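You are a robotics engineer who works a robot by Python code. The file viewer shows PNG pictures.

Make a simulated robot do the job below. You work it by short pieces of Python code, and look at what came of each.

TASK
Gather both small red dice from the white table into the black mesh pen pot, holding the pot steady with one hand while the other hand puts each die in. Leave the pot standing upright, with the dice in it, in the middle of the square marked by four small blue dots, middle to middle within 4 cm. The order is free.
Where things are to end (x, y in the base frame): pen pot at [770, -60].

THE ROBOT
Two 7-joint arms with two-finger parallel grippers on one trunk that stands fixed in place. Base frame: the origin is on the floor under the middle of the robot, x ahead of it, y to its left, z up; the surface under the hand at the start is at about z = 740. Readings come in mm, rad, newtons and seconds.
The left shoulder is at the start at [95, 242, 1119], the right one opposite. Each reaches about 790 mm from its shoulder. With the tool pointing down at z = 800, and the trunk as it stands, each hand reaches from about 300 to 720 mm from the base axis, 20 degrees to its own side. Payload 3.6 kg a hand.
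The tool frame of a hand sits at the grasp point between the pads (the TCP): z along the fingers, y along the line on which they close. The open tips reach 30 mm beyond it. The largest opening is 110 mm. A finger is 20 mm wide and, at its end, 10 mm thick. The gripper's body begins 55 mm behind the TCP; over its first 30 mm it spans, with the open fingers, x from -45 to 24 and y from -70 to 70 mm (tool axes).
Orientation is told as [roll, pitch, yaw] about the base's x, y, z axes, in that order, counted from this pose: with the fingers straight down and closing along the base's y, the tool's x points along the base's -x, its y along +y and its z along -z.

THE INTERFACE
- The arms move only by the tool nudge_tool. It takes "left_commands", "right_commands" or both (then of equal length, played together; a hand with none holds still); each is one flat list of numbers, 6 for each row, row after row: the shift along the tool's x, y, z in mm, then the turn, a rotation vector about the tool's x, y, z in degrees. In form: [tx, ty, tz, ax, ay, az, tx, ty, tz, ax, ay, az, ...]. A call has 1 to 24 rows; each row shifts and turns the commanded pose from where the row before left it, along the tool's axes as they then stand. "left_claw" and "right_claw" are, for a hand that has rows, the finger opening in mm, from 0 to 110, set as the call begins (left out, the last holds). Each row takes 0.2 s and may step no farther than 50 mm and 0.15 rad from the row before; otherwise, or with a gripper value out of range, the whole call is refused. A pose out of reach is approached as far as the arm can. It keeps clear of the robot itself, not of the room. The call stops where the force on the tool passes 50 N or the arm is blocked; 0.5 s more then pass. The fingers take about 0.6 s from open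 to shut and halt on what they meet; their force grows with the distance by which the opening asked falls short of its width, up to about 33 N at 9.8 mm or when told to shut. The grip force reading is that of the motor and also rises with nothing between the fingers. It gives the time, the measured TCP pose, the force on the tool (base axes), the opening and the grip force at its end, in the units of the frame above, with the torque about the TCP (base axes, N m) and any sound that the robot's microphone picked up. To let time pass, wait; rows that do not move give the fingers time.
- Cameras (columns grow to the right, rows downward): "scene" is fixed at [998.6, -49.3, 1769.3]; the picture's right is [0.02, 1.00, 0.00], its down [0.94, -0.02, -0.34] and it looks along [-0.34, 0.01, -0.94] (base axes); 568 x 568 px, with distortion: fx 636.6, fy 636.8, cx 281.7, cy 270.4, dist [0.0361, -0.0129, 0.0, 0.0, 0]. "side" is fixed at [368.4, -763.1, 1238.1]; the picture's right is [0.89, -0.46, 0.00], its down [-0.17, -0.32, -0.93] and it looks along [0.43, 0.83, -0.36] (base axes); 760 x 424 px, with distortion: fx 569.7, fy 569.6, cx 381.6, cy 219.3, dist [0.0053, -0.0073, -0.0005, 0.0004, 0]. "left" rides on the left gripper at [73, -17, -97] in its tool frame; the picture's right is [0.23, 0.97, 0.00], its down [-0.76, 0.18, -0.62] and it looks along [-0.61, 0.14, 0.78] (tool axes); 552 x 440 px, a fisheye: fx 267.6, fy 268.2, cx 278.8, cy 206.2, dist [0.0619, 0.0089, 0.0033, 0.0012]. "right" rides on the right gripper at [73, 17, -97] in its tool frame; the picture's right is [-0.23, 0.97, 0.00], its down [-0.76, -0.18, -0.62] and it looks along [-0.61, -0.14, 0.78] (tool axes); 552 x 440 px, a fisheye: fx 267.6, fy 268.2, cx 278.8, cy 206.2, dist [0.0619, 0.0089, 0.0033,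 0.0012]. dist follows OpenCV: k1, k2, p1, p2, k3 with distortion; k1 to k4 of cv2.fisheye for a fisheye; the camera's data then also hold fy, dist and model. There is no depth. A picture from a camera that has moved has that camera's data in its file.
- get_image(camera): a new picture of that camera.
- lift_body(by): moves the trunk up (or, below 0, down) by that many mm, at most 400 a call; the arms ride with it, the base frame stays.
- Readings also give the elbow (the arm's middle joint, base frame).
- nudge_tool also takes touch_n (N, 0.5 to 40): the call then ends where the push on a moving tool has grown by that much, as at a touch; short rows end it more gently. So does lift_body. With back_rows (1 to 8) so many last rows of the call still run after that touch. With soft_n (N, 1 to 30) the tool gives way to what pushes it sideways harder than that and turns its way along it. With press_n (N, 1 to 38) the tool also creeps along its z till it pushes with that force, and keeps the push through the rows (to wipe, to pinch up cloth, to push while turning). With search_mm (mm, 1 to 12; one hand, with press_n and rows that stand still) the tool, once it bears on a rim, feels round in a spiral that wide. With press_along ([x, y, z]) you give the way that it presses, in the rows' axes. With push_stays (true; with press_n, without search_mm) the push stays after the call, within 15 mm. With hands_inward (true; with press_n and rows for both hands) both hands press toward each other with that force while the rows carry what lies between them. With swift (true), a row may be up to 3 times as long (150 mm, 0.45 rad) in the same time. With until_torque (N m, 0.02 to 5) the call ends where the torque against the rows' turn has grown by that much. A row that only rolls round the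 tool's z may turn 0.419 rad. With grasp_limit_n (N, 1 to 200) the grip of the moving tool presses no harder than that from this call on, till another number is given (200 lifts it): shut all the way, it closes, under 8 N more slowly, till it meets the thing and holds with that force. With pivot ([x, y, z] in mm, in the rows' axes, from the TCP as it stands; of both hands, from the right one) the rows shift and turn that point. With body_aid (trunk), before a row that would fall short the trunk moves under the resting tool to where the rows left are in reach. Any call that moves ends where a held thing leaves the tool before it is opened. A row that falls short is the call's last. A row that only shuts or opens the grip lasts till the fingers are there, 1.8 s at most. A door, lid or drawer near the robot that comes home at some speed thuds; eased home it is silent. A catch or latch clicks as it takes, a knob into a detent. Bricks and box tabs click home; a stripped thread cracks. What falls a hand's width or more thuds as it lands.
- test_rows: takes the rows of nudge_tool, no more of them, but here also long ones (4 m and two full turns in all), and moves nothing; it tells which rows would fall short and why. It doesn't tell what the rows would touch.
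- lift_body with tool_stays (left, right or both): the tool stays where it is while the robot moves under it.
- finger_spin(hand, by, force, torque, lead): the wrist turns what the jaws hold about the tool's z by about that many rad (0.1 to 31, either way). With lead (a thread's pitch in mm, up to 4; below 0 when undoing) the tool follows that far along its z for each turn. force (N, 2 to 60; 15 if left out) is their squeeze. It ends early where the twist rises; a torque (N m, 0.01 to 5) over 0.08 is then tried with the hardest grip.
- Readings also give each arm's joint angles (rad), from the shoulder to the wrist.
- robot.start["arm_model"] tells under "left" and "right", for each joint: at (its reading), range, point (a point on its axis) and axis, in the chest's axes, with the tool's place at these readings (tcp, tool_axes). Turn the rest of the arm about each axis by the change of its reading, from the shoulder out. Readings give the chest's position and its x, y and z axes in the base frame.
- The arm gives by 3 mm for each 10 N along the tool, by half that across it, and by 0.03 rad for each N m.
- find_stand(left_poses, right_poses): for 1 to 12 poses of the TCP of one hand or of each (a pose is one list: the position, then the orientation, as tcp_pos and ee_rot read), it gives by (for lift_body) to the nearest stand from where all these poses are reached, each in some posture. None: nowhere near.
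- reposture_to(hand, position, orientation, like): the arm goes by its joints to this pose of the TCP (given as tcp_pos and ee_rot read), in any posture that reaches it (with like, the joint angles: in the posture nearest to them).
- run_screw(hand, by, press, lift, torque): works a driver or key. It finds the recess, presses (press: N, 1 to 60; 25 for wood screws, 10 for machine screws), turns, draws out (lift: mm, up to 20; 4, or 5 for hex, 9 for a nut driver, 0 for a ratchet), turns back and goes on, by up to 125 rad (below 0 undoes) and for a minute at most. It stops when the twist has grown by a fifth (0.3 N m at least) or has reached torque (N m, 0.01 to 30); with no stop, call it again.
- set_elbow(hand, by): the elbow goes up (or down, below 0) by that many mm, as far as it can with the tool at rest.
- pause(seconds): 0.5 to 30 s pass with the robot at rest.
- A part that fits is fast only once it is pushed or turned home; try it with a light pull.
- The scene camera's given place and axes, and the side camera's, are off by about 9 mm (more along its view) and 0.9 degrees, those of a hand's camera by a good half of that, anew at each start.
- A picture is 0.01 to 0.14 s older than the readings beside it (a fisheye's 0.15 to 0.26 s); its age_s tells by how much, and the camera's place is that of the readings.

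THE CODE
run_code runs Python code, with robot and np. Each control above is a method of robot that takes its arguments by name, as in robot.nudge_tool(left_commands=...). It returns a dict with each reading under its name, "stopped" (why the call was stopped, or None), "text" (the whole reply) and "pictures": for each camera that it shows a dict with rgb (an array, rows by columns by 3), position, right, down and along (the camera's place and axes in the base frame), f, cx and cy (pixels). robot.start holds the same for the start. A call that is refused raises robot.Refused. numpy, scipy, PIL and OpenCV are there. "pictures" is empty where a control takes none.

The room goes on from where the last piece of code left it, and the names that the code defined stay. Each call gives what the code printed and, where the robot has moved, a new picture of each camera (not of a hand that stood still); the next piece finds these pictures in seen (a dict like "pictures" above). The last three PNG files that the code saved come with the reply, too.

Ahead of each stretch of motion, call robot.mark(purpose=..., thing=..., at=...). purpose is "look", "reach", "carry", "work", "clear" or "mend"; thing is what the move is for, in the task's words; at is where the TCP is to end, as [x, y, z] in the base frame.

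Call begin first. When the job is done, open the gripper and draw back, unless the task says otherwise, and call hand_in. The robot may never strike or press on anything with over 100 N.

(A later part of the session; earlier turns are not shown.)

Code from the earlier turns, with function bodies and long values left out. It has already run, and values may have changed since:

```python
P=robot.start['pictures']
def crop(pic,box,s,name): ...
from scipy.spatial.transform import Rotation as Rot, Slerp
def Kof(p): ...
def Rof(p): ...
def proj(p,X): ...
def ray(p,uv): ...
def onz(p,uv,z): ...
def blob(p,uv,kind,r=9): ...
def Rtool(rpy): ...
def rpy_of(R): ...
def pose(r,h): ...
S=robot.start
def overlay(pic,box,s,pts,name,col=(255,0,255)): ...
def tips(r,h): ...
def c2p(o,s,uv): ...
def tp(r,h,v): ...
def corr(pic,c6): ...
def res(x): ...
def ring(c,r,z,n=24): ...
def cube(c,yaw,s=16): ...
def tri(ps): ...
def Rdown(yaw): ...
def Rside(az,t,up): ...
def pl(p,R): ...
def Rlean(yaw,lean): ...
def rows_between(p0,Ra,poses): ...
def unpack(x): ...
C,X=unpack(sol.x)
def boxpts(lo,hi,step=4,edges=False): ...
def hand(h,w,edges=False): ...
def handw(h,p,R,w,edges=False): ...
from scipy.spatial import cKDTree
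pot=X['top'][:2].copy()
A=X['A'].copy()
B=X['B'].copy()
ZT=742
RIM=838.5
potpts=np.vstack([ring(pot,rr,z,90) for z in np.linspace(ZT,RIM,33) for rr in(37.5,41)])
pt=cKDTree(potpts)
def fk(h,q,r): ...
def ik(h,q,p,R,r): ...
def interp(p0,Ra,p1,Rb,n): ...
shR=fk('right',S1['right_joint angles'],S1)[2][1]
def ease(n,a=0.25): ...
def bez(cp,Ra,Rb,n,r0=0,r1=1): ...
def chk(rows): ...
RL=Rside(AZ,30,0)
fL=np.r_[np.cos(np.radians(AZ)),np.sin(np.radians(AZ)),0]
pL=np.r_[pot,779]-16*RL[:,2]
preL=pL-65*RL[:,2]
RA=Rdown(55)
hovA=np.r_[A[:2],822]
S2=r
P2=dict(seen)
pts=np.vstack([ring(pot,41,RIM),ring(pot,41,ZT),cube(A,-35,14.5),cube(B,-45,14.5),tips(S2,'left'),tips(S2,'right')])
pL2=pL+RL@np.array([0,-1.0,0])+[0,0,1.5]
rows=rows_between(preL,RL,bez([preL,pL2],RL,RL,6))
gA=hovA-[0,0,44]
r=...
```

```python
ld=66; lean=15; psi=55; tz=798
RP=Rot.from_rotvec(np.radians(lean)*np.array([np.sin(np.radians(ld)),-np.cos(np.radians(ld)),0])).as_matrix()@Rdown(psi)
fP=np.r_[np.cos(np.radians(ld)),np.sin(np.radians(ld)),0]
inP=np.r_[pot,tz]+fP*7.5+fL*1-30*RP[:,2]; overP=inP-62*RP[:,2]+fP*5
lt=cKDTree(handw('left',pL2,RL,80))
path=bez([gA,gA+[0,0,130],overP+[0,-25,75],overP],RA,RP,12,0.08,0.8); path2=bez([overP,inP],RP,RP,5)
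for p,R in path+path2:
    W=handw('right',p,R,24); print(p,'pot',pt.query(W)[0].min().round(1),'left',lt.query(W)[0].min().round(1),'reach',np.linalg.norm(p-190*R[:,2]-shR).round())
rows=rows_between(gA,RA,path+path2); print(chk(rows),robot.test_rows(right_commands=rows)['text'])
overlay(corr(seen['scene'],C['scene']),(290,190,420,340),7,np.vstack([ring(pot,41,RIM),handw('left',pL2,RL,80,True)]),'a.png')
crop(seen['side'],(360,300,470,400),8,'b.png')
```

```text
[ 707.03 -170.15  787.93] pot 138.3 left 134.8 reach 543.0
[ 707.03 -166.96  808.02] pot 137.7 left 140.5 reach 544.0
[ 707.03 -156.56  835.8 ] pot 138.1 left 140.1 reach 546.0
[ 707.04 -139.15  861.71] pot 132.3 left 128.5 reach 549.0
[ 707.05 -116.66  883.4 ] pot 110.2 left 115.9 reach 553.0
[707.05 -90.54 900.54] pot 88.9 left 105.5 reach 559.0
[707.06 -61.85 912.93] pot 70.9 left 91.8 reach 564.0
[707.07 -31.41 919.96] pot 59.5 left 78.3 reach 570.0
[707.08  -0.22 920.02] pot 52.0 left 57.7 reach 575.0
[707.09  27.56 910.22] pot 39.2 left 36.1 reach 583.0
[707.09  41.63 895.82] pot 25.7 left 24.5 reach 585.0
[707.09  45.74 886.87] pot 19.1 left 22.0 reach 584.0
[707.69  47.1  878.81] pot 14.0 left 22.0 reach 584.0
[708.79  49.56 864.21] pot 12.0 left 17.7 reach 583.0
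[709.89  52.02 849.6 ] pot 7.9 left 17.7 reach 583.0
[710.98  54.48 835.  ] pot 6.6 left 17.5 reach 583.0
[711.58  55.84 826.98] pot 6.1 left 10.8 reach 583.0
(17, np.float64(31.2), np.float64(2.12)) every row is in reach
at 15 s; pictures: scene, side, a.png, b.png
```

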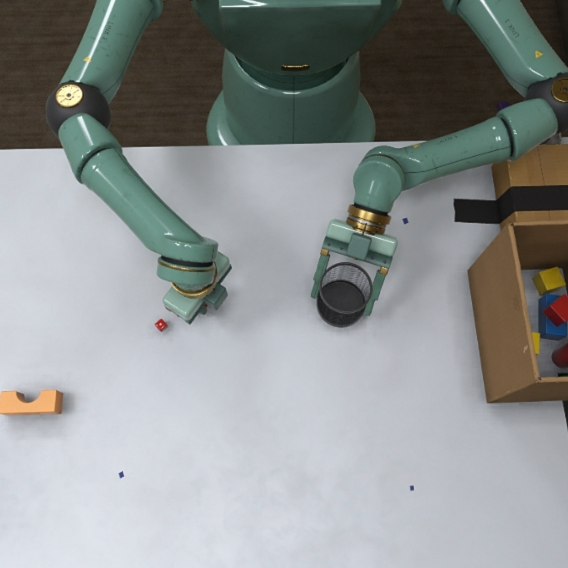

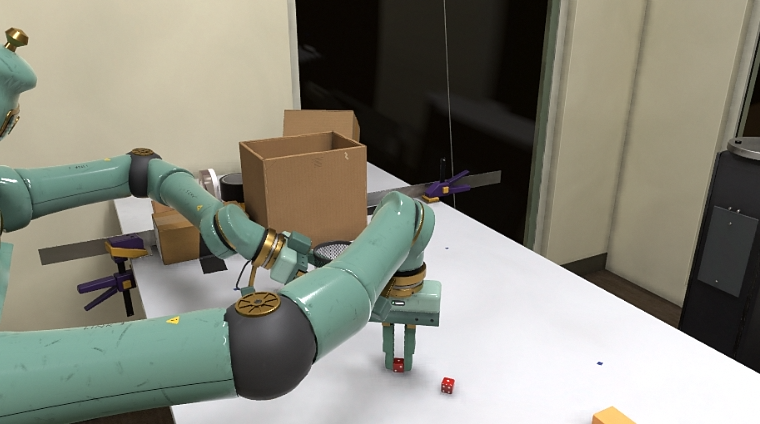

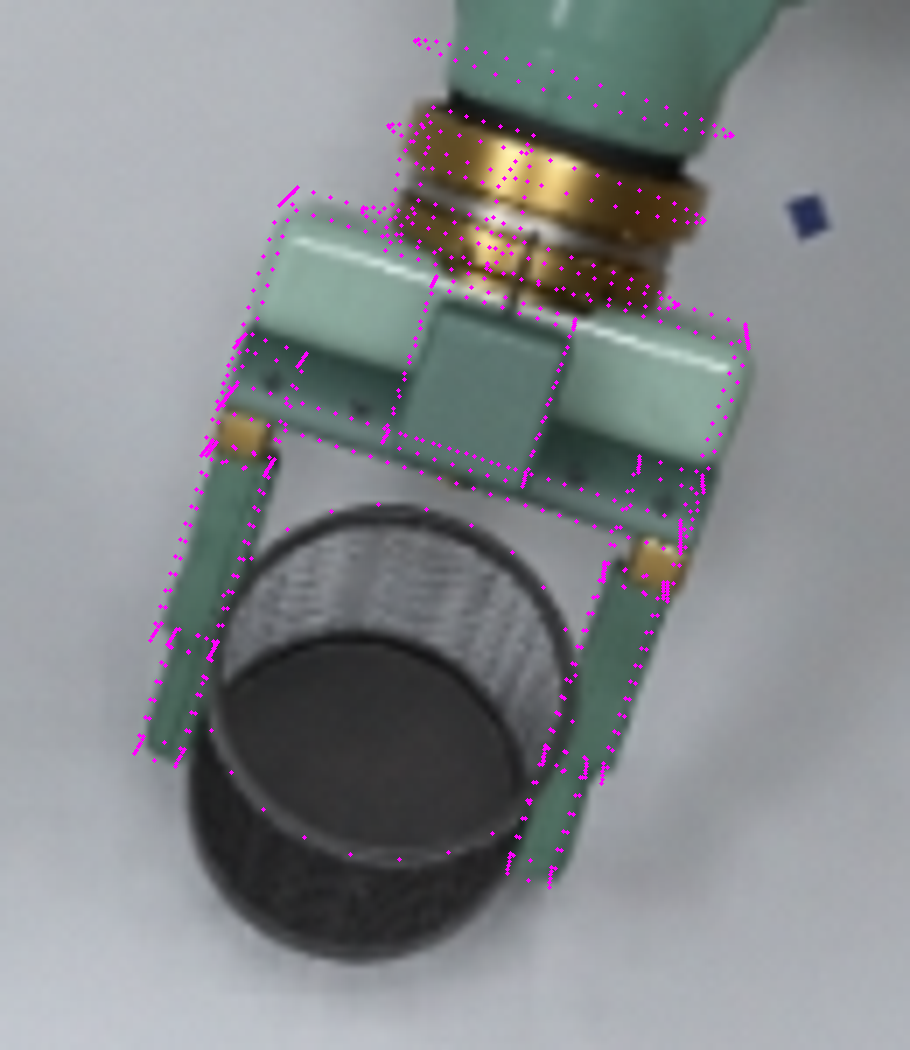

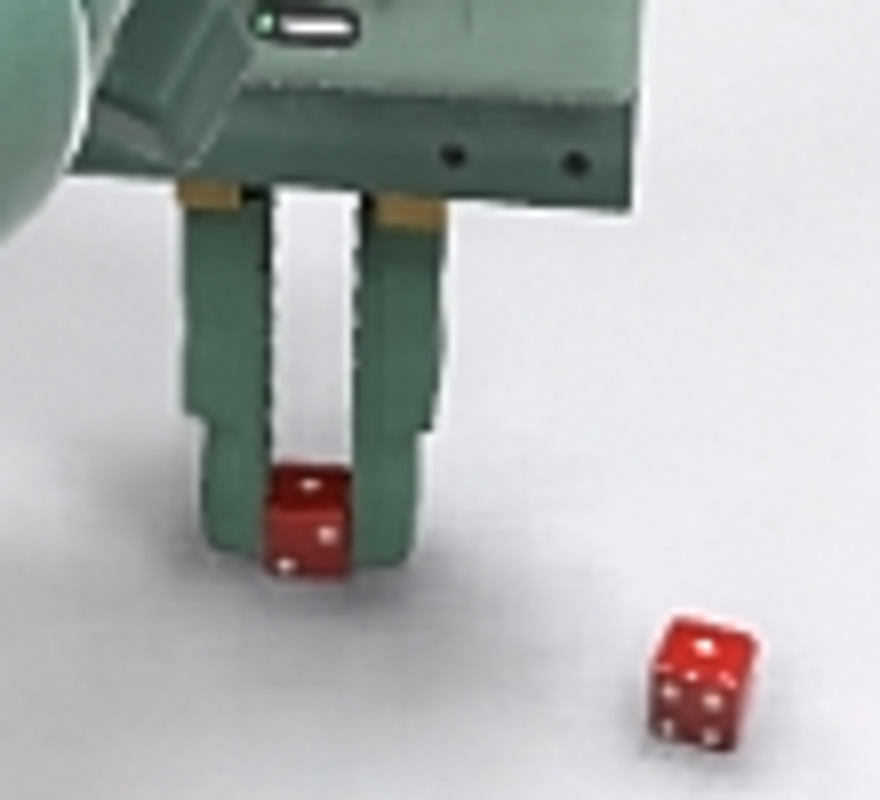

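```python
robot.mark(purpose="carry",thing="first red die",at=[float(v) for v in inP.round()])
r=robot.nudge_tool(right_commands=rows_between(gA,RA,path)); print(r['text'],overP,rpy_of(RP)); S5=r
pr=robot.get_image(camera='right')['pictures']['right']
overlay(corr(pr,C['right']),(140,30,460,270),4,np.vstack([ring(pot,41,RIM),ring(pot,38,ZT+3),tips(S5,'right')]),'a.png',(0,255,0))
```

```text
time_s: 18.1
left_tcp_pos: [698.3, 62.7, 786.6]
left_ee_rot: [-0.001, -1.045, -0.349]
left_force: [-0.3, -0.1, 0.6]
left_ft_torque: [0.0, -0.01, -0.03]
left_gripper_width: 79.2
left_grip_force: 13.0
left_joint angles: [1.948, 0.579, -1.696, 1.901, 0.761, -1.169, 1.698]
left_elbow: [449.4, 388.1, 921.1]
right_tcp_pos: [706.8, 46.0, 886.2]
right_ee_rot: [0.053, -0.255, 0.947]
right_force: [0.3, 0.9, -0.5]
right_ft_torque: [0.01, -0.01, -0.02]
right_gripper_width: 15.3
right_grip_force: 9.3
right_joint angles: [2.199, -0.096, -1.431, 0.705, 2.285, -1.876, 0.469]
right_elbow: [471.4, -182.9, 1005.3]
right joints allow a turn about the tool's z of: [2.793, -3.491]
trunk travel left (down, up): [-66.0, 697.0]
chest position: [154.6, -0.7, 952.3]
chest axes: [[0.9051, -0.0001, -0.4251], [0.0, 1.0, -0.0001], [0.4251, 0.0001, 0.9051]] [707.09  45.74 886.87] [ 0.05 -0.26  0.95]
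at 18 s; pictures: scene, right, side, a.png
```

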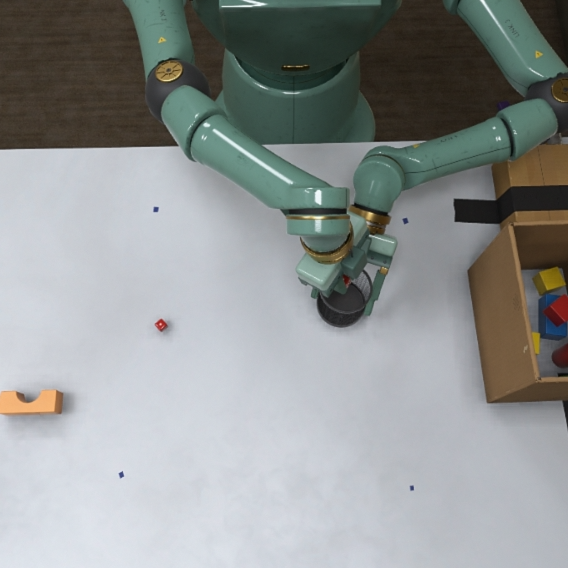

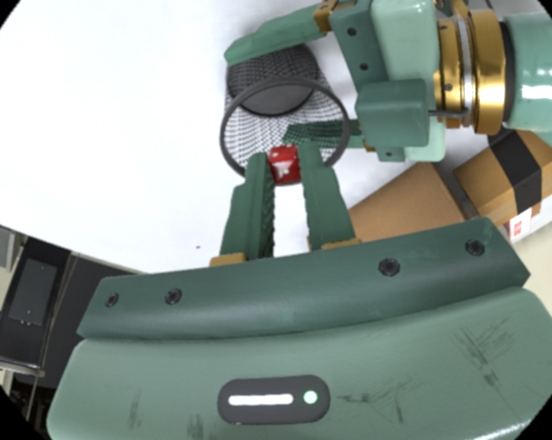

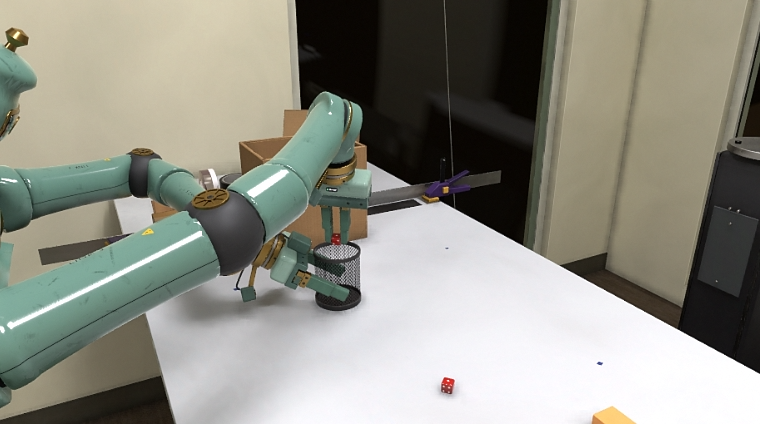

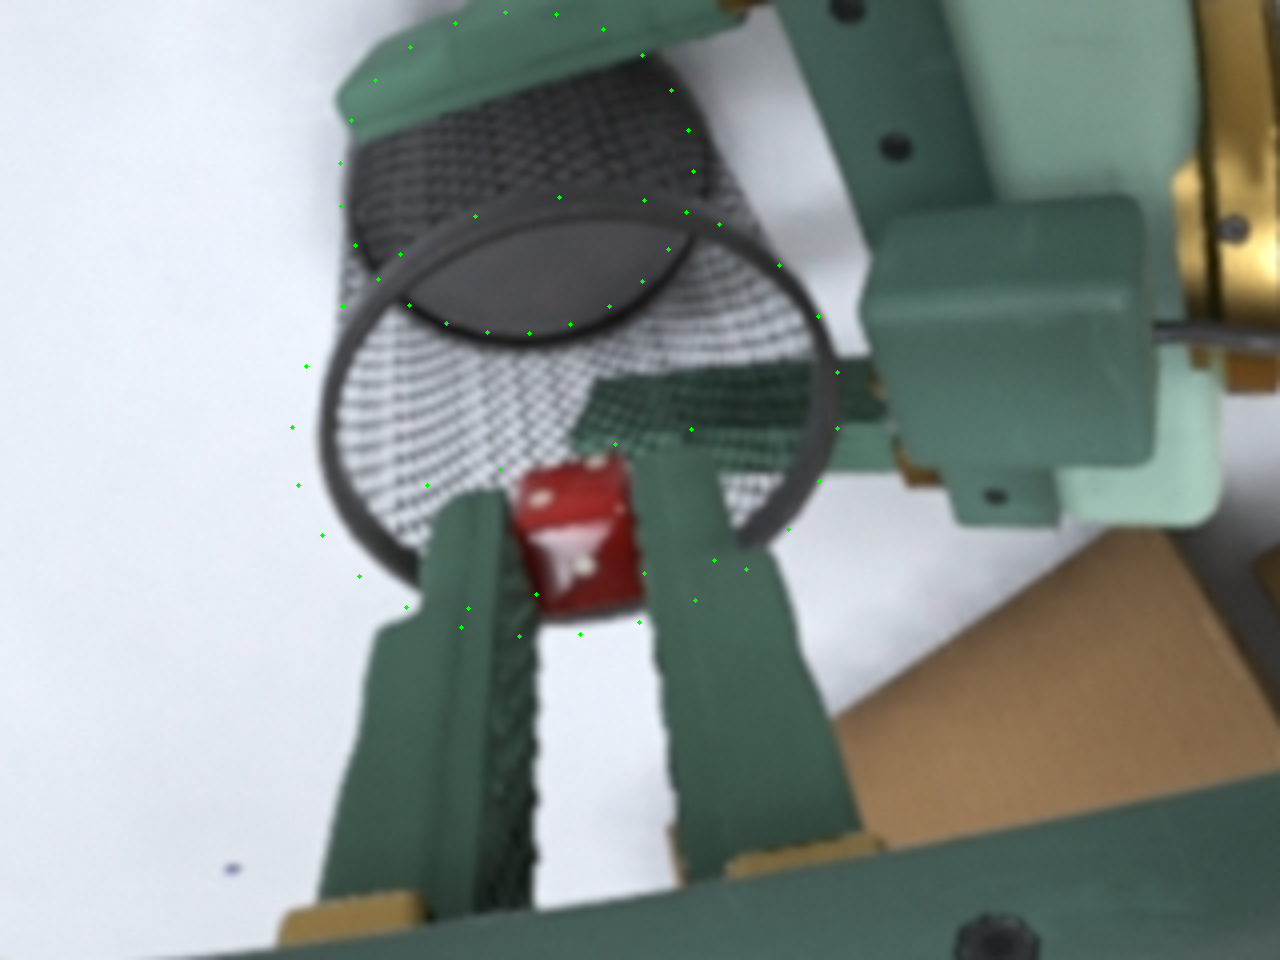

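```python
inP=inP+RP[:,1]*1.0-[0,0,2]
r=robot.nudge_tool(right_commands=rows_between(overP,RP,bez([overP,inP],RP,RP,6))); print(r['stopped'],r['right_tcp_pos'],r['right_force'],r['left_force'])
if r['stopped'] is None and np.linalg.norm(r['right_force'])<3:
    robot.mark(purpose="clear",thing="first red die",at=[float(v) for v in inP.round()])
    r=robot.nudge_tool(right_commands=[0]*6,right_claw=24)
print(r['text']); S6=r
```

```text
None [712.9, 56.7, 824.8] [-0.3, -0.4, 0.5] [-0.5, -0.2, 0.2]
time_s: 20.2
left_tcp_pos: [698.3, 62.8, 786.6]
left_ee_rot: [-0.001, -1.045, -0.349]
left_force: [-0.3, 0.2, 0.0]
left_mean force: [0.29, -0.06, -0.07]
left_ft_torque: [0.02, -0.02, -0.03]
left_gripper_width: 79.2
left_grip_force: 12.6
left_joint angles: [1.948, 0.579, -1.696, 1.901, 0.761, -1.169, 1.698]
left_elbow: [449.4, 388.1, 921.1]
right_tcp_pos: [712.8, 56.6, 825.1]
right_ee_rot: [0.053, -0.255, 0.948]
right_force: [0.2, -0.3, 0.2]
right_mean force: [0.39, 0.03, -0.22]
right_ft_torque: [0.01, 0.0, 0.02]
right_gripper_width: 24.4
right_grip_force: 0.0
right_joint angles: [2.105, -0.106, -1.501, 0.721, 2.199, -1.723, 0.403]
right_elbow: [475.2, -178.0, 976.6]
right joints allow a turn about the tool's z of: [2.793, -3.491]
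trunk travel left (down, up): [-66.0, 697.0]
chest position: [154.5, -0.7, 952.3]
chest axes: [[0.9051, 0.0, -0.4251], [0.0, 1.0, -0.0001], [0.4251, 0.0001, 0.9051]]
at 20 s; pictures: scene, right, side
```

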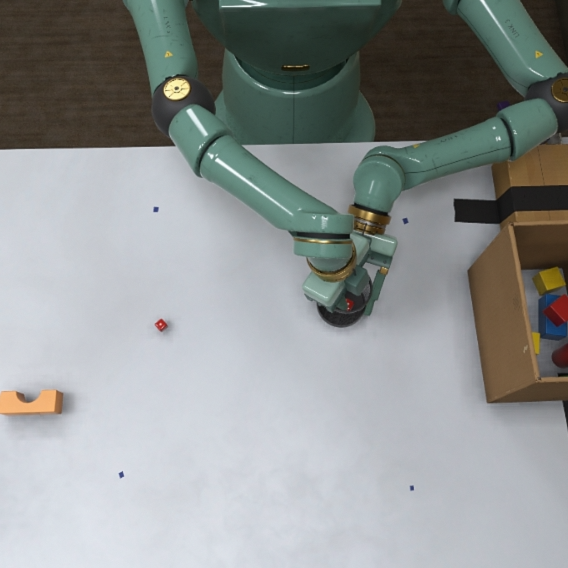

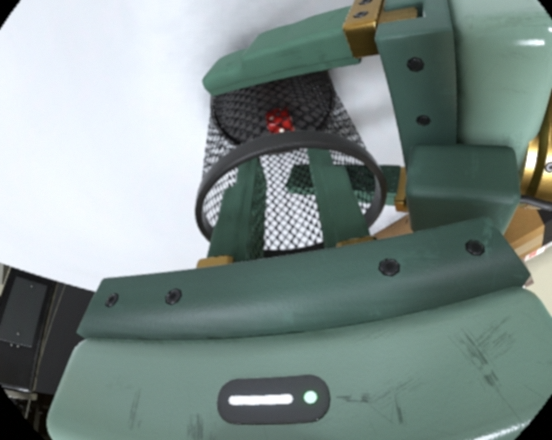

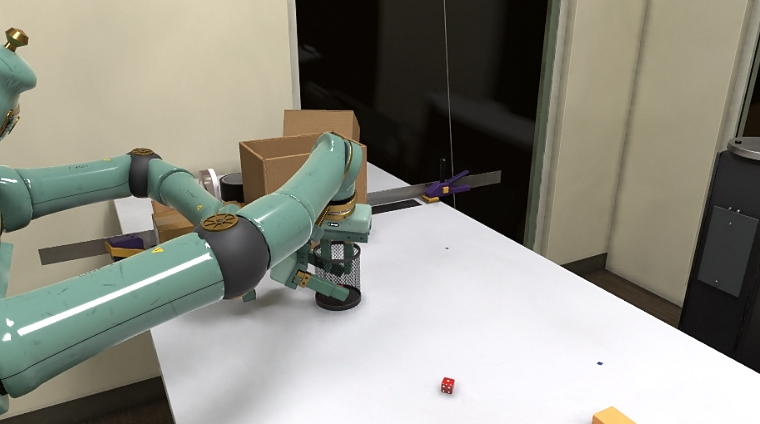

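```python
pc=corr(P2['right'],C['right']); Q=np.array([onz(pc,c2p((140,80),6,uv),757.5) for uv in [(76,127),(203,117),(223,249),(100,257)]])
ang=[np.degrees(np.arctan2(*(Q[(i+1)%4]-Q[i])[[1,0]]))%90 for i in range(4)]; print(ang,Q.mean(0))
RB=Rdown(float(np.mean(ang))); hovB=np.array([742.8,-242.2,815.])
path=bez([inP,inP-125*RP[:,2]+fP*14,np.array([705,45,975.]),hovB+[0,20,110],hovB],RP,RB,16,0.25,0.9)
cl=[]
for (p,R),(p1,R1) in zip([(inP,RP)]+path,path):
    for pp,RR in interp(p,R,p1,R1,2):
        W=handw('right',pp,RR,24.4); cl.append((pt.query(W)[0].min(),lt.query(W)[0].min()))
    print(p1,np.round(cl[-2:],1).ravel(),np.linalg.norm(p1-190*R1[:,2]-shR).round())
rows=rows_between(inP,RP,path); t=robot.test_rows(right_commands=rows)['text']; print(chk(rows),t)
if t.startswith('every') and np.min(cl)>4.5 and 40<np.mean(ang)<60:
    robot.mark(purpose="reach",thing="second red die",at=[743,-242,778])
    r=robot.nudge_tool(right_commands=rows); print(r['text']); S7=r
```

```text
[np.float64(40.51841013258104), np.float64(39.94292844915723), np.float64(40.82624696049264), np.float64(39.813489129540415)] [ 739.88 -240.81  757.5 ]
[710.23  55.2  833.81] [ 6.9 12.6  7.2 16.3] 582.0
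[709.27  52.84 850.53] [ 7.7 16.6  9.1 16.6] 583.0
[708.14  48.42 875.06] [12.3 17.  13.  21.2] 584.0
[707.75  37.79 904.62] [20.3 23.5 33.6 29.7] 586.0
[709.66  15.27 926.87] [44.9 40.9 56.9 54.5] 586.0
[713.41 -15.28 935.49] [62.7 66.8 69.9 79.3] 585.0
[717.66 -47.1  935.28] [ 73.3  90.2  78.8 102.5] 583.0
[721.95 -78.55 930.18] [ 85.  111.3  93.6 120.5] 581.0
[ 726.16 -109.29  921.75] [102.8 129.7 113.7 136.6] 580.0
[ 730.21 -139.14  910.53] [124.8 143.7 137.  152.3] 579.0
[ 734.05 -167.83  896.53] [149.  160.9 161.9 169.9] 579.0
[ 737.55 -194.78  879.38] [174.3 178.1 184.  187.3] 579.0
[ 740.46 -218.32  858.71] [188.  195.3 193.3 204.3] 580.0
[ 742.12 -233.2   838.89] [196.4 209.6 200.2 211.1] 579.0
[ 742.71 -240.06  823.54] [201.6 210.7 203.3 210.1] 577.0
[ 742.8 -242.2  815. ] [203.5 209.2 203.9 208.3] 576.0
(16, np.float64(32.2), np.float64(2.46)) every row is in reach
time_s: 23.8
left_tcp_pos: [698.4, 62.7, 786.6]
left_ee_rot: [0.0, -1.045, -0.349]
left_force: [0.5, 0.3, 0.2]
left_ft_torque: [0.05, -0.04, -0.01]
left_gripper_width: 79.2
left_grip_force: 12.8
left_joint angles: [1.946, 0.578, -1.696, 1.901, 0.757, -1.169, 1.698]
left_elbow: [449.4, 388.1, 921.1]
right_tcp_pos: [741.9, -240.9, 812.2]
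right_ee_rot: [0.005, -0.001, 0.698]
right_force: [-0.5, -0.1, -1.1]
right_ft_torque: [-0.02, -0.01, -0.02]
right_gripper_width: 24.4
right_grip_force: 0.0
right_joint angles: [2.108, 0.387, -1.566, 0.805, 2.302, -2.053, 0.41]
right_elbow: [469.9, -333.5, 976.5]
right joints allow a turn about the tool's z of: [2.793, -3.665]
trunk travel left (down, up): [-66.0, 697.0]
chest position: [154.4, -0.9, 952.8]
chest axes: [[0.9054, 0.0001, -0.4245], [0.0, 1.0, 0.0001], [0.4245, -0.0001, 0.9054]]
at 24 s; pictures: scene, right, side
```

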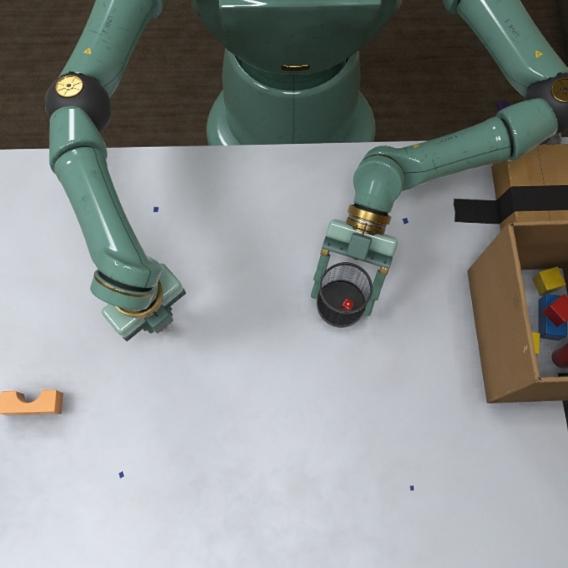

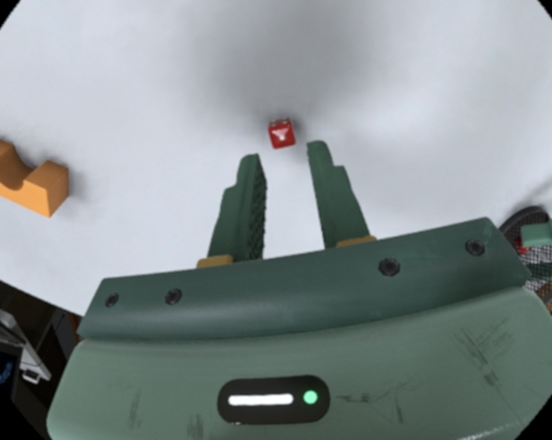

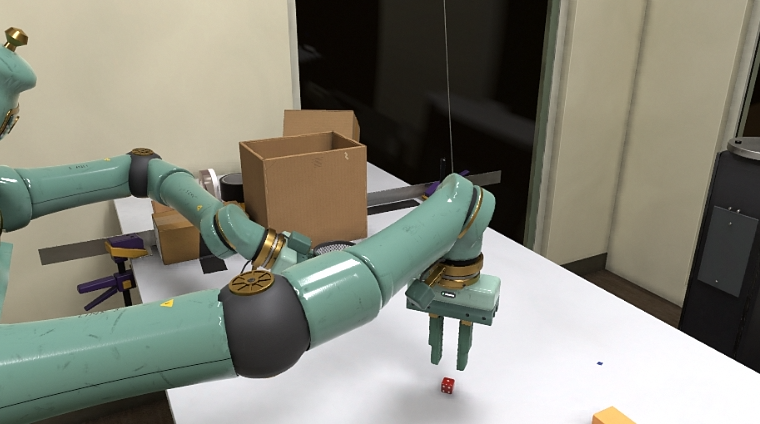

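```python
def die_in_tool(uv,depth):
    pc=corr(P['right'],C['right']); p,R=pose(S,'right'); o=R.T@(pc['position']-p); d=R.T@ray(pc,uv); return o+d*(depth-o[2])/d[2]
a=die_in_tool(blob(P2['right'],(283,133),'red',26),71); b=die_in_tool(blob(seen['right'],(282,133),'red',24),64); print(a,b)
d=np.r_[b[0]-1,b[1]-a[1]-1.8,37]; print(d)
gB=hovB+RB@d
assert np.abs(d[:2]).max()<6
r=robot.nudge_tool(right_commands=rows_between(hovB,RB,bez([hovB,gB],RB,RB,5)),right_claw=38,touch_n=5); print(r['stopped'],r['right_tcp_pos'],r['right_force'])
if r['stopped'] is None and np.linalg.norm(r['right_force'])<3:
    r=robot.nudge_tool(right_commands=[0]*6,right_claw=0,grasp_limit_n=12)
print(r['text']); S8=r
```

```text
[-0.66 -1.01 71.  ] [ 2.23 -1.26 64.  ]
[ 1.23 -2.05 37.  ]
None [743.5, -245.9, 775.3] [-0.7, 0.1, 0.1]
time_s: 28.1
left_tcp_pos: [698.3, 62.7, 786.6]
left_ee_rot: [0.0, -1.045, -0.349]
left_force: [-0.4, -0.5, 1.1]
left_mean force: [-0.1, -0.1, 0.05]
left_ft_torque: [0.0, -0.03, -0.02]
left_gripper_width: 79.2
left_grip_force: 12.5
left_joint angles: [1.946, 0.579, -1.696, 1.901, 0.759, -1.169, 1.698]
left_elbow: [449.4, 388.1, 921.1]
right_tcp_pos: [743.6, -246.2, 775.4]
right_ee_rot: [0.006, 0.002, 0.7]
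right_force: [-0.6, -0.4, 0.5]
right_mean force: [0.04, 0.08, -0.01]
right_ft_torque: [-0.02, -0.01, 0.0]
right_gripper_width: 15.3
right_grip_force: 10.0
right_joint angles: [2.04, 0.403, -1.553, 0.824, 2.227, -1.976, 0.368]
right_elbow: [468.2, -338.7, 955.5]
right joints allow a turn about the tool's z of: [2.793, -3.491]
trunk travel left (down, up): [-66.0, 697.0]
chest position: [154.3, -0.9, 952.7]
chest axes: [[0.9054, 0.0, -0.4245], [0.0, 1.0, 0.0001], [0.4245, -0.0001, 0.9054]]
at 28 s; pictures: scene, right, side
```

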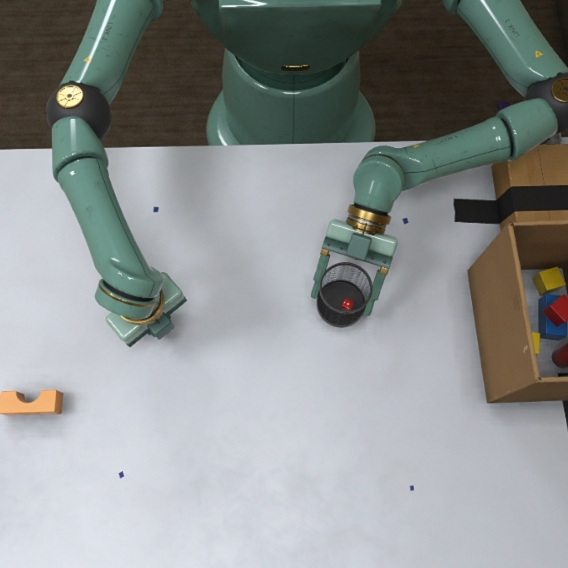

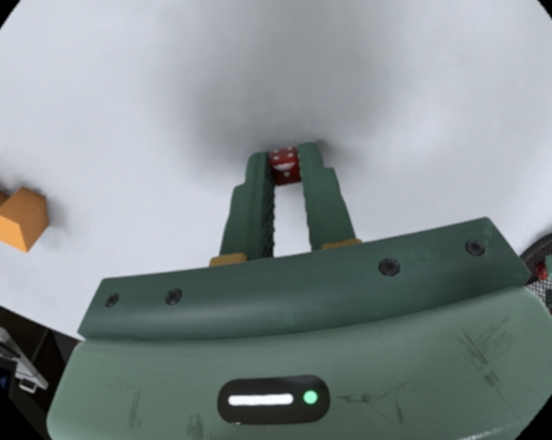

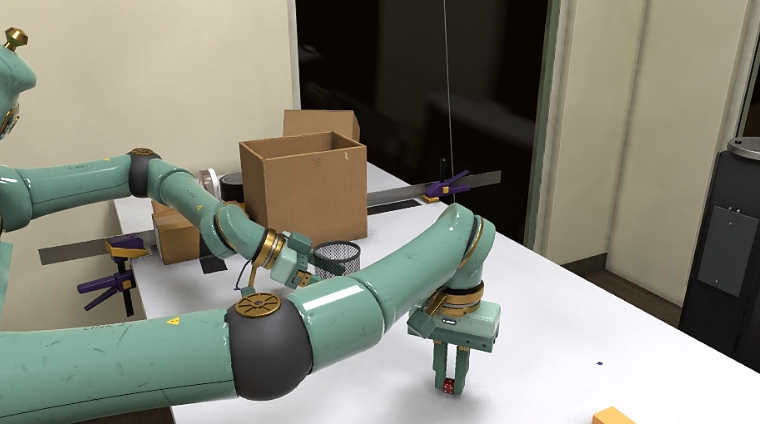

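```python
path=bez([gB,gB+[0,5,140],np.array([705,45,985.]),inP-125*RP[:,2]+fP*14,inP],RB,RP,19,0.06,0.7)
cl=[]
for (p,R),(p1,R1) in zip([(gB,RB)]+path,path):
    for pp,RR in interp(p,R,p1,R1,2):
        W=handw('right',pp,RR,16); cl.append((pt.query(W)[0].min(),lt.query(W)[0].min()))
rows=rows_between(gB,RB,path); t=robot.test_rows(right_commands=rows)['text']; print(chk(rows),t,np.min(cl,0))
if t.startswith('every') and np.min(cl)>7.5:
    robot.mark(purpose="carry",thing="second red die",at=[float(v) for v in inP.round()])
    r=robot.nudge_tool(right_commands=rows); print(r['stopped'],r['right_tcp_pos'],r['right_force'],r['left_force'],r['right_gripper_width'])
    if r['stopped'] is None and np.linalg.norm(r['right_force'])<3 and np.linalg.norm(np.array(r['right_tcp_pos'])-S6['right_tcp_pos'])<4:
        robot.mark(purpose="clear",thing="second red die",at=[float(v) for v in inP.round()])
        r=robot.nudge_tool(right_commands=[0]*6,right_claw=24)
    print(r['text']); S9=r
```

```text
(19, np.float64(29.0), np.float64(2.11)) every row is in reach [10.17  8.63]
None [710.5, 57.4, 824.8] [0.2, -0.3, 0.1] [-0.8, -0.3, 0.2] 15.3
time_s: 32.8
left_tcp_pos: [698.3, 62.9, 786.6]
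left_ee_rot: [0.0, -1.045, -0.349]
left_force: [-0.8, 0.0, -0.4]
left_mean force: [0.15, -0.12, -0.43]
left_ft_torque: [0.01, 0.02, 0.01]
left_gripper_width: 79.2
left_grip_force: 12.6
left_joint angles: [1.946, 0.579, -1.696, 1.901, 0.759, -1.169, 1.698]
left_elbow: [449.4, 388.1, 921.1]
right_tcp_pos: [710.1, 57.6, 824.8]
right_ee_rot: [0.06, -0.26, 0.945]
right_force: [0.4, -0.1, 0.0]
right_mean force: [0.12, 0.07, 0.11]
right_ft_torque: [0.01, 0.01, 0.0]
right_gripper_width: 24.5
right_grip_force: 0.0
right_joint angles: [2.089, -0.103, -1.461, 0.728, 2.171, -1.742, 0.417]
right_elbow: [475.2, -183.4, 970.3]
right joints allow a turn about the tool's z of: [2.793, -3.491]
trunk travel left (down, up): [-66.0, 697.0]
chest position: [154.4, -0.7, 952.6]
chest axes: [[0.9053, 0.0, -0.4247], [0.0, 1.0, -0.0001], [0.4247, 0.0001, 0.9053]]
at 33 s; pictures: scene, right, side
```

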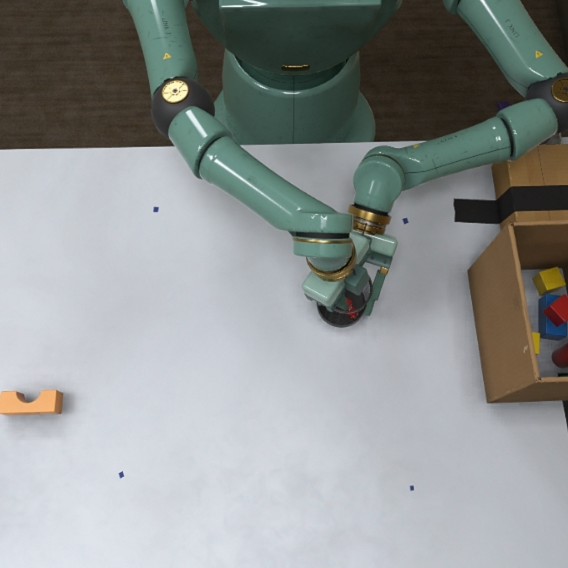

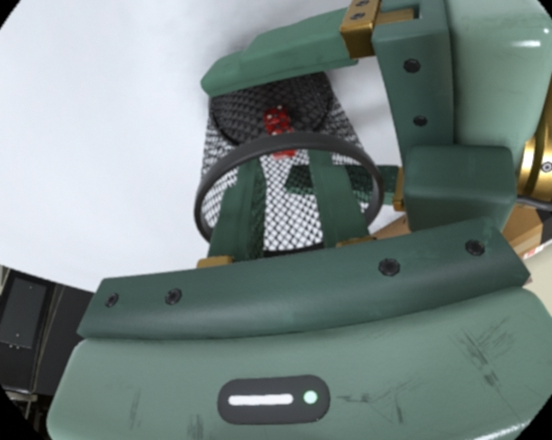

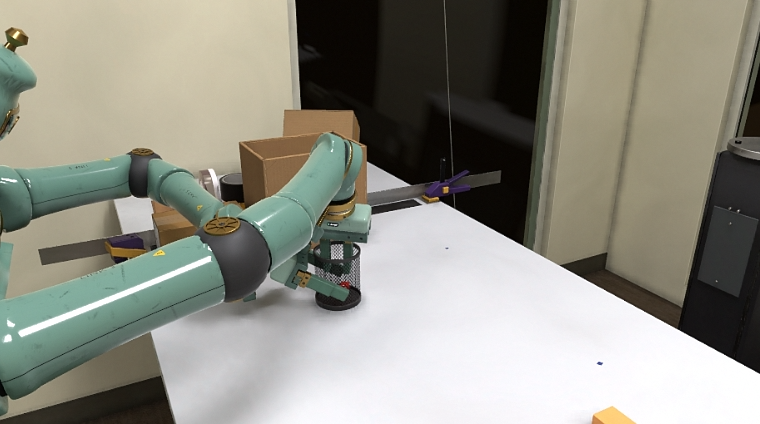

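```python
mid=np.array([660,-110,930.]); Rmid=Rlean(35,7)
path=bez([inP,inP-125*RP[:,2]+fP*14+[3,0,0],np.array([705,45,955.]),mid],RP,Rmid,11,0.35,1)
cl=[]
for (p,R),(p1,R1) in zip([(inP,RP)]+path,path):
    for pp,RR in interp(p,R,p1,R1,2):
        W=handw('right',pp,RR,24.4); cl.append((pt.query(W)[0].min(),lt.query(W)[0].min()))
rows=rows_between(inP,RP,path); t=robot.test_rows(right_commands=rows)['text']; print(chk(rows),t,np.min(cl,0))
if t.startswith('every') and np.min(cl)>5:
    robot.mark(purpose="clear",thing="second red die",at=[float(v) for v in mid])
    r=robot.nudge_tool(right_commands=rows); print(r['text']); S10=r
```

```text
(11, np.float64(28.6), np.float64(3.72)) every row is in reach [ 6.86 12.88]
time_s: 35.4
left_tcp_pos: [698.2, 62.7, 786.6]
left_ee_rot: [-0.001, -1.045, -0.349]
left_force: [0.1, -0.5, 0.1]
left_ft_torque: [0.05, -0.03, -0.03]
left_gripper_width: 79.2
left_grip_force: 13.3
left_joint angles: [1.95, 0.579, -1.695, 1.902, 0.763, -1.173, 1.698]
left_elbow: [450.0, 387.9, 920.4]
right_tcp_pos: [658.5, -112.3, 929.3]
right_ee_rot: [0.004, -0.124, 0.606]
right_force: [0.0, 0.2, 0.5]
right_ft_torque: [0.0, 0.0, 0.0]
right_gripper_width: 24.5
right_grip_force: 0.0
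right_joint angles: [2.388, 0.394, -1.604, 1.302, 2.52, -2.025, 0.993]
right_elbow: [450.4, -336.1, 1052.2]
right joints allow a turn about the tool's z of: [2.443, -4.538]
trunk travel left (down, up): [-66.0, 697.0]
chest position: [152.2, -0.1, 950.9]
chest axes: [[0.9047, 0.0, -0.426], [0.0, 1.0, 0.0], [0.426, 0.0, 0.9047]]
at 35 s; pictures: scene, right, side
```

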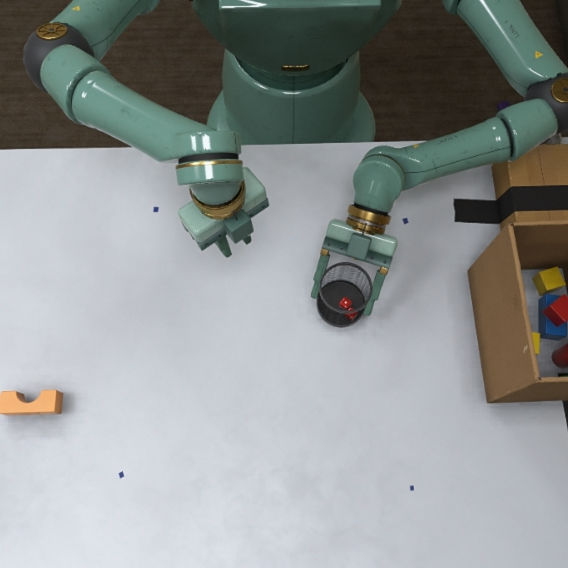

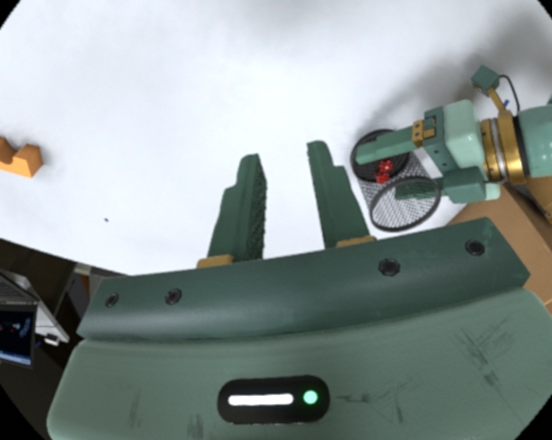

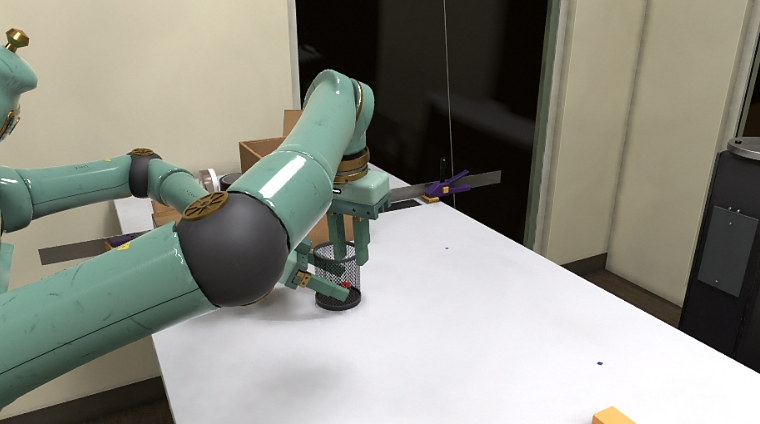

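```python
goal=np.array([768.,-57.5]); gL=pL2+np.r_[goal-pot,0]; aboveL=gL+[0,0,6]
pathL=bez([pL2,pL2+[0,0,32],gL+[0,0,34],aboveL],RL,RL,10)
park=np.array([595,-265,935.]); Rpark=Rdown(15)
pathR=bez([mid,park],Rmid,Rpark,8); pathR+= [pathR[-1]]*2
print([round(cKDTree(handw('left',*a,80)).query(handw('right',*b,110))[0].min()) for a,b in zip(pathL,pathR)])
rl=rows_between(pL2,RL,pathL); rr=rows_between(mid,Rmid,pathR)
t=robot.test_rows(left_commands=rl,right_commands=rr)['text']; print(chk(rl),chk(rr),t)
if t.startswith('every'):
    robot.mark(purpose="carry",thing="pen pot",at=[float(v) for v in gL.round()])
    r=robot.nudge_tool(left_commands=rl,right_commands=rr,right_claw=110); print(r['stopped'],r['left_tcp_pos'],r['left_force'],r['left_gripper_width'])
    if r['stopped'] is None and r['left_gripper_width']>77:
        r=robot.nudge_tool(left_commands=rows_between(aboveL,RL,interp(aboveL,RL,gL-[0,0,1.5],RL,5)),touch_n=2.5)
    print(r['text']); S11=r
```

```text
[97, 104, 112, 121, 131, 143, 152, 152, 148, 148]
(10, np.float64(17.6), np.float64(0.0)) (10, np.float64(25.7), np.float64(3.23)) every row is in reach
None [755.5, -53.5, 793.3] [-0.1, -1.5, -0.8] 79.2
time_s: 39.1
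left_tcp_pos: [754.5, -53.6, 787.0]
left_ee_rot: [0.001, -1.046, -0.349]
left_force: [-0.3, -0.1, -0.2]
left_ft_torque: [0.02, -0.06, 0.01]
left_gripper_width: 79.2
left_grip_force: 13.0
left_joint angles: [1.941, 0.168, -1.677, 1.414, 0.812, -1.093, 1.618]
left_elbow: [482.5, 263.0, 920.6]
right_tcp_pos: [596.2, -263.4, 932.4]
right_ee_rot: [0.004, -0.003, 0.259]
right_force: [-0.3, -0.3, -0.1]
right_ft_torque: [-0.02, -0.01, -0.02]
right_gripper_width: 110.0
right_grip_force: 0.0
right_joint angles: [2.566, 0.798, -1.796, 1.599, 2.714, -2.159, 1.281]
right_elbow: [376.1, -444.5, 1063.4]
left joints allow a turn about the tool's z of: [5.411, -2.443]
trunk travel left (down, up): [-66.0, 697.0]
chest position: [152.7, -0.7, 952.3]
chest axes: [[0.9052, 0.0001, -0.4249], [0.0, 1.0, 0.0002], [0.4249, -0.0001, 0.9052]]
at 39 s; pictures: scene, right, left, side
```

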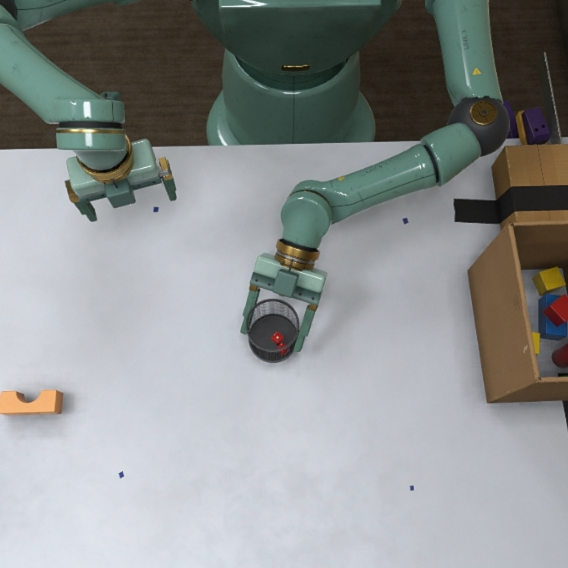

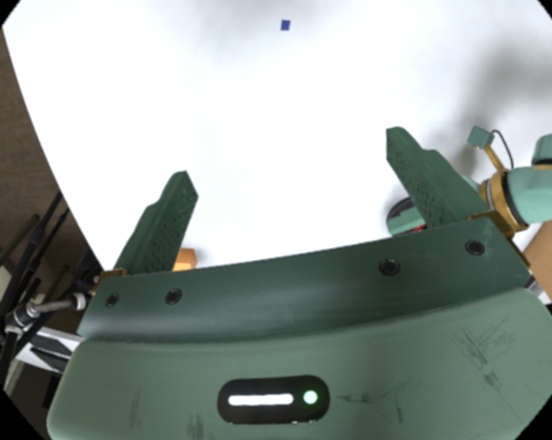

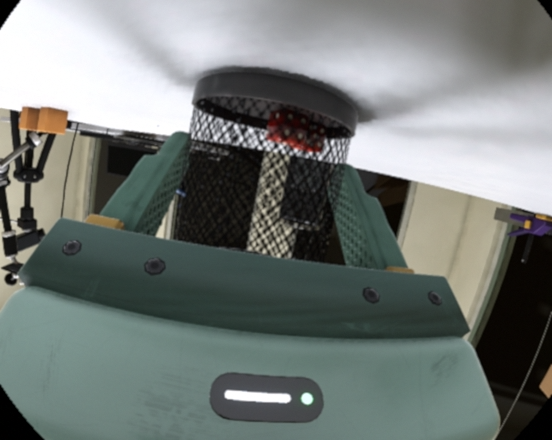

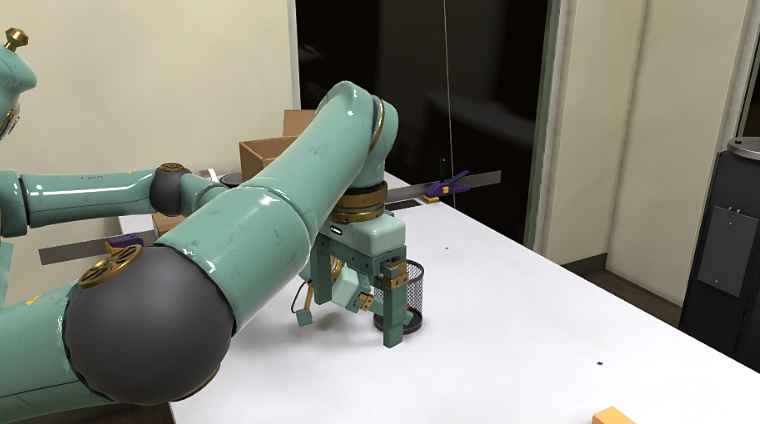

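```python
r=robot.nudge_tool(left_commands=rows_between(gL,RL,interp(gL,RL,gL-[0,0,3],RL,3)),touch_n=2); print(r['text']); S12=r
```

```text
time_s: 40.2
left_tcp_pos: [754.1, -53.6, 787.0]
left_ee_rot: [0.001, -1.046, -0.349]
left_force: [-0.3, 0.1, 0.9]
left_ft_torque: [0.01, -0.02, 0.0]
left_gripper_width: 79.2
left_grip_force: 13.5
left_joint angles: [1.941, 0.168, -1.677, 1.415, 0.812, -1.094, 1.618]
left_elbow: [481.8, 266.3, 920.6]
right_tcp_pos: [596.2, -263.5, 932.3]
right_ee_rot: [0.004, -0.001, 0.259]
right_force: [0.0, -0.1, -0.5]
right_ft_torque: [-0.01, -0.01, -0.05]
right_gripper_width: 110.0
right_grip_force: 0.0
right_joint angles: [2.566, 0.798, -1.796, 1.599, 2.714, -2.159, 1.281]
right_elbow: [376.1, -444.5, 1063.4]
left joints allow a turn about the tool's z of: [5.411, -2.443]
trunk travel left (down, up): [-67.0, 697.0]
chest position: [152.6, -0.7, 952.3]
chest axes: [[0.9052, 0.0001, -0.4249], [0.0, 1.0, 0.0001], [0.4249, -0.0001, 0.9052]]
stopped in row 3 (left hand): the force on the tool changed by as much as was asked; the commanded pose now lies on the row's line, as far along as the tool got
at 40 s; pictures: scene, side
```

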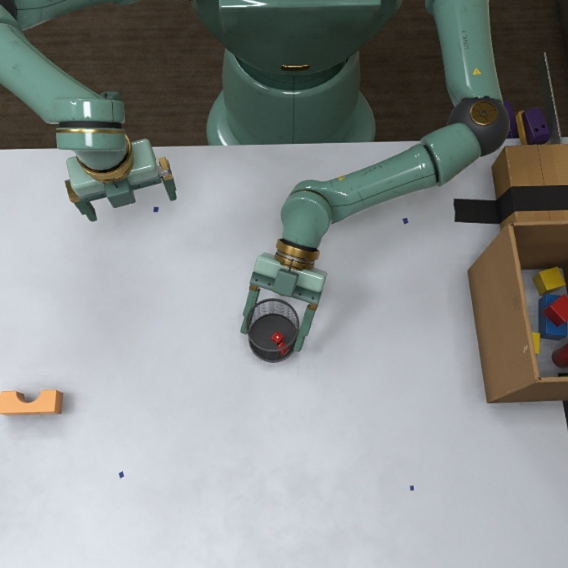

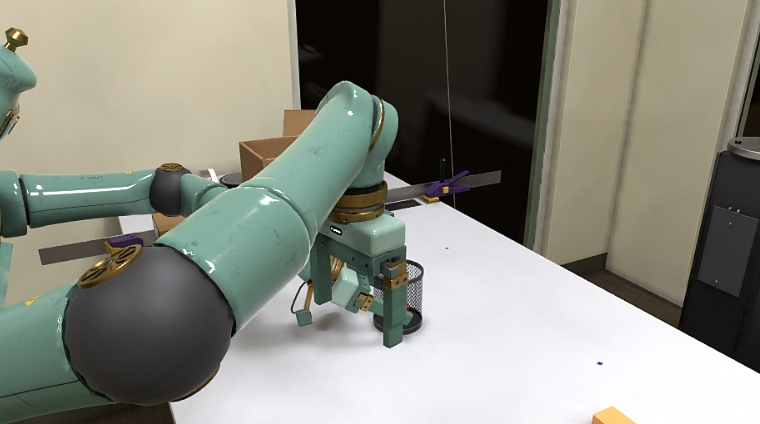

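```python
endL=gL-140*RL[:,2]+[0,35,45]
pathL=bez([gL,gL-110*RL[:,2],endL],RL,RL,9)
pg=cKDTree(potpts+np.r_[goal-pot,0]); cl=[pg.query(handw('left',*a,110))[0].min().round(1) for a in pathL]; print(cl,endL)
rl=rows_between(gL,RL,pathL); t=robot.test_rows(left_commands=rl)['text']; print(t)
if t.startswith('every') and min(cl)>8:
    robot.mark(purpose="clear",thing="pen pot",at=[float(v) for v in endL.round()])
    r=robot.nudge_tool(left_commands=[0]*6,left_claw=110); print(r['left_gripper_width'])
    if r['left_gripper_width']>104: r=robot.nudge_tool(left_commands=rl)
    print(r['text'])
ps=robot.get_image(camera='scene')['pictures']['scene']
overlay(corr(ps,C['scene']),(220,280,330,380),8,np.vstack([ring([770,-60],41,RIM),ring([770,-60],41,ZT)]),'a.png',(0,255,0))
```

```text
[np.float64(13.1), np.float64(14.3), np.float64(19.9), np.float64(29.2), np.float64(40.9), np.float64(56.4), np.float64(74.5), np.float64(89.5), np.float64(96.3)] [640.71  22.77 903.5 ]
every row is in reach
110.0
time_s: 42.9
left_tcp_pos: [641.7, 23.9, 900.7]
left_ee_rot: [-0.002, -1.044, -0.349]
left_force: [-0.2, -0.4, 0.6]
left_ft_torque: [0.03, 0.03, -0.02]
left_gripper_width: 110.0
left_grip_force: 0.2
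left_joint angles: [2.164, 0.51, -1.562, 2.061, 1.154, -1.497, 1.805]
left_elbow: [454.6, 363.7, 989.6]
right_tcp_pos: [596.2, -263.5, 932.2]
right_ee_rot: [0.004, -0.001, 0.259]
right_force: [-0.4, -0.3, 0.3]
right_ft_torque: [0.05, 0.01, -0.03]
right_gripper_width: 110.0
right_grip_force: 0.1
right_joint angles: [2.567, 0.798, -1.796, 1.599, 2.714, -2.161, 1.281]
right_elbow: [376.1, -444.5, 1063.4]
left joints allow a turn about the tool's z of: [5.411, -2.269]
trunk travel left (down, up): [-67.0, 697.0]
chest position: [152.9, -0.7, 951.9]
chest axes: [[0.905, 0.0, -0.4255], [0.0, 1.0, 0.0001], [0.4255, -0.0001, 0.905]]
at 43 s; pictures: scene, left, side, a.png
```

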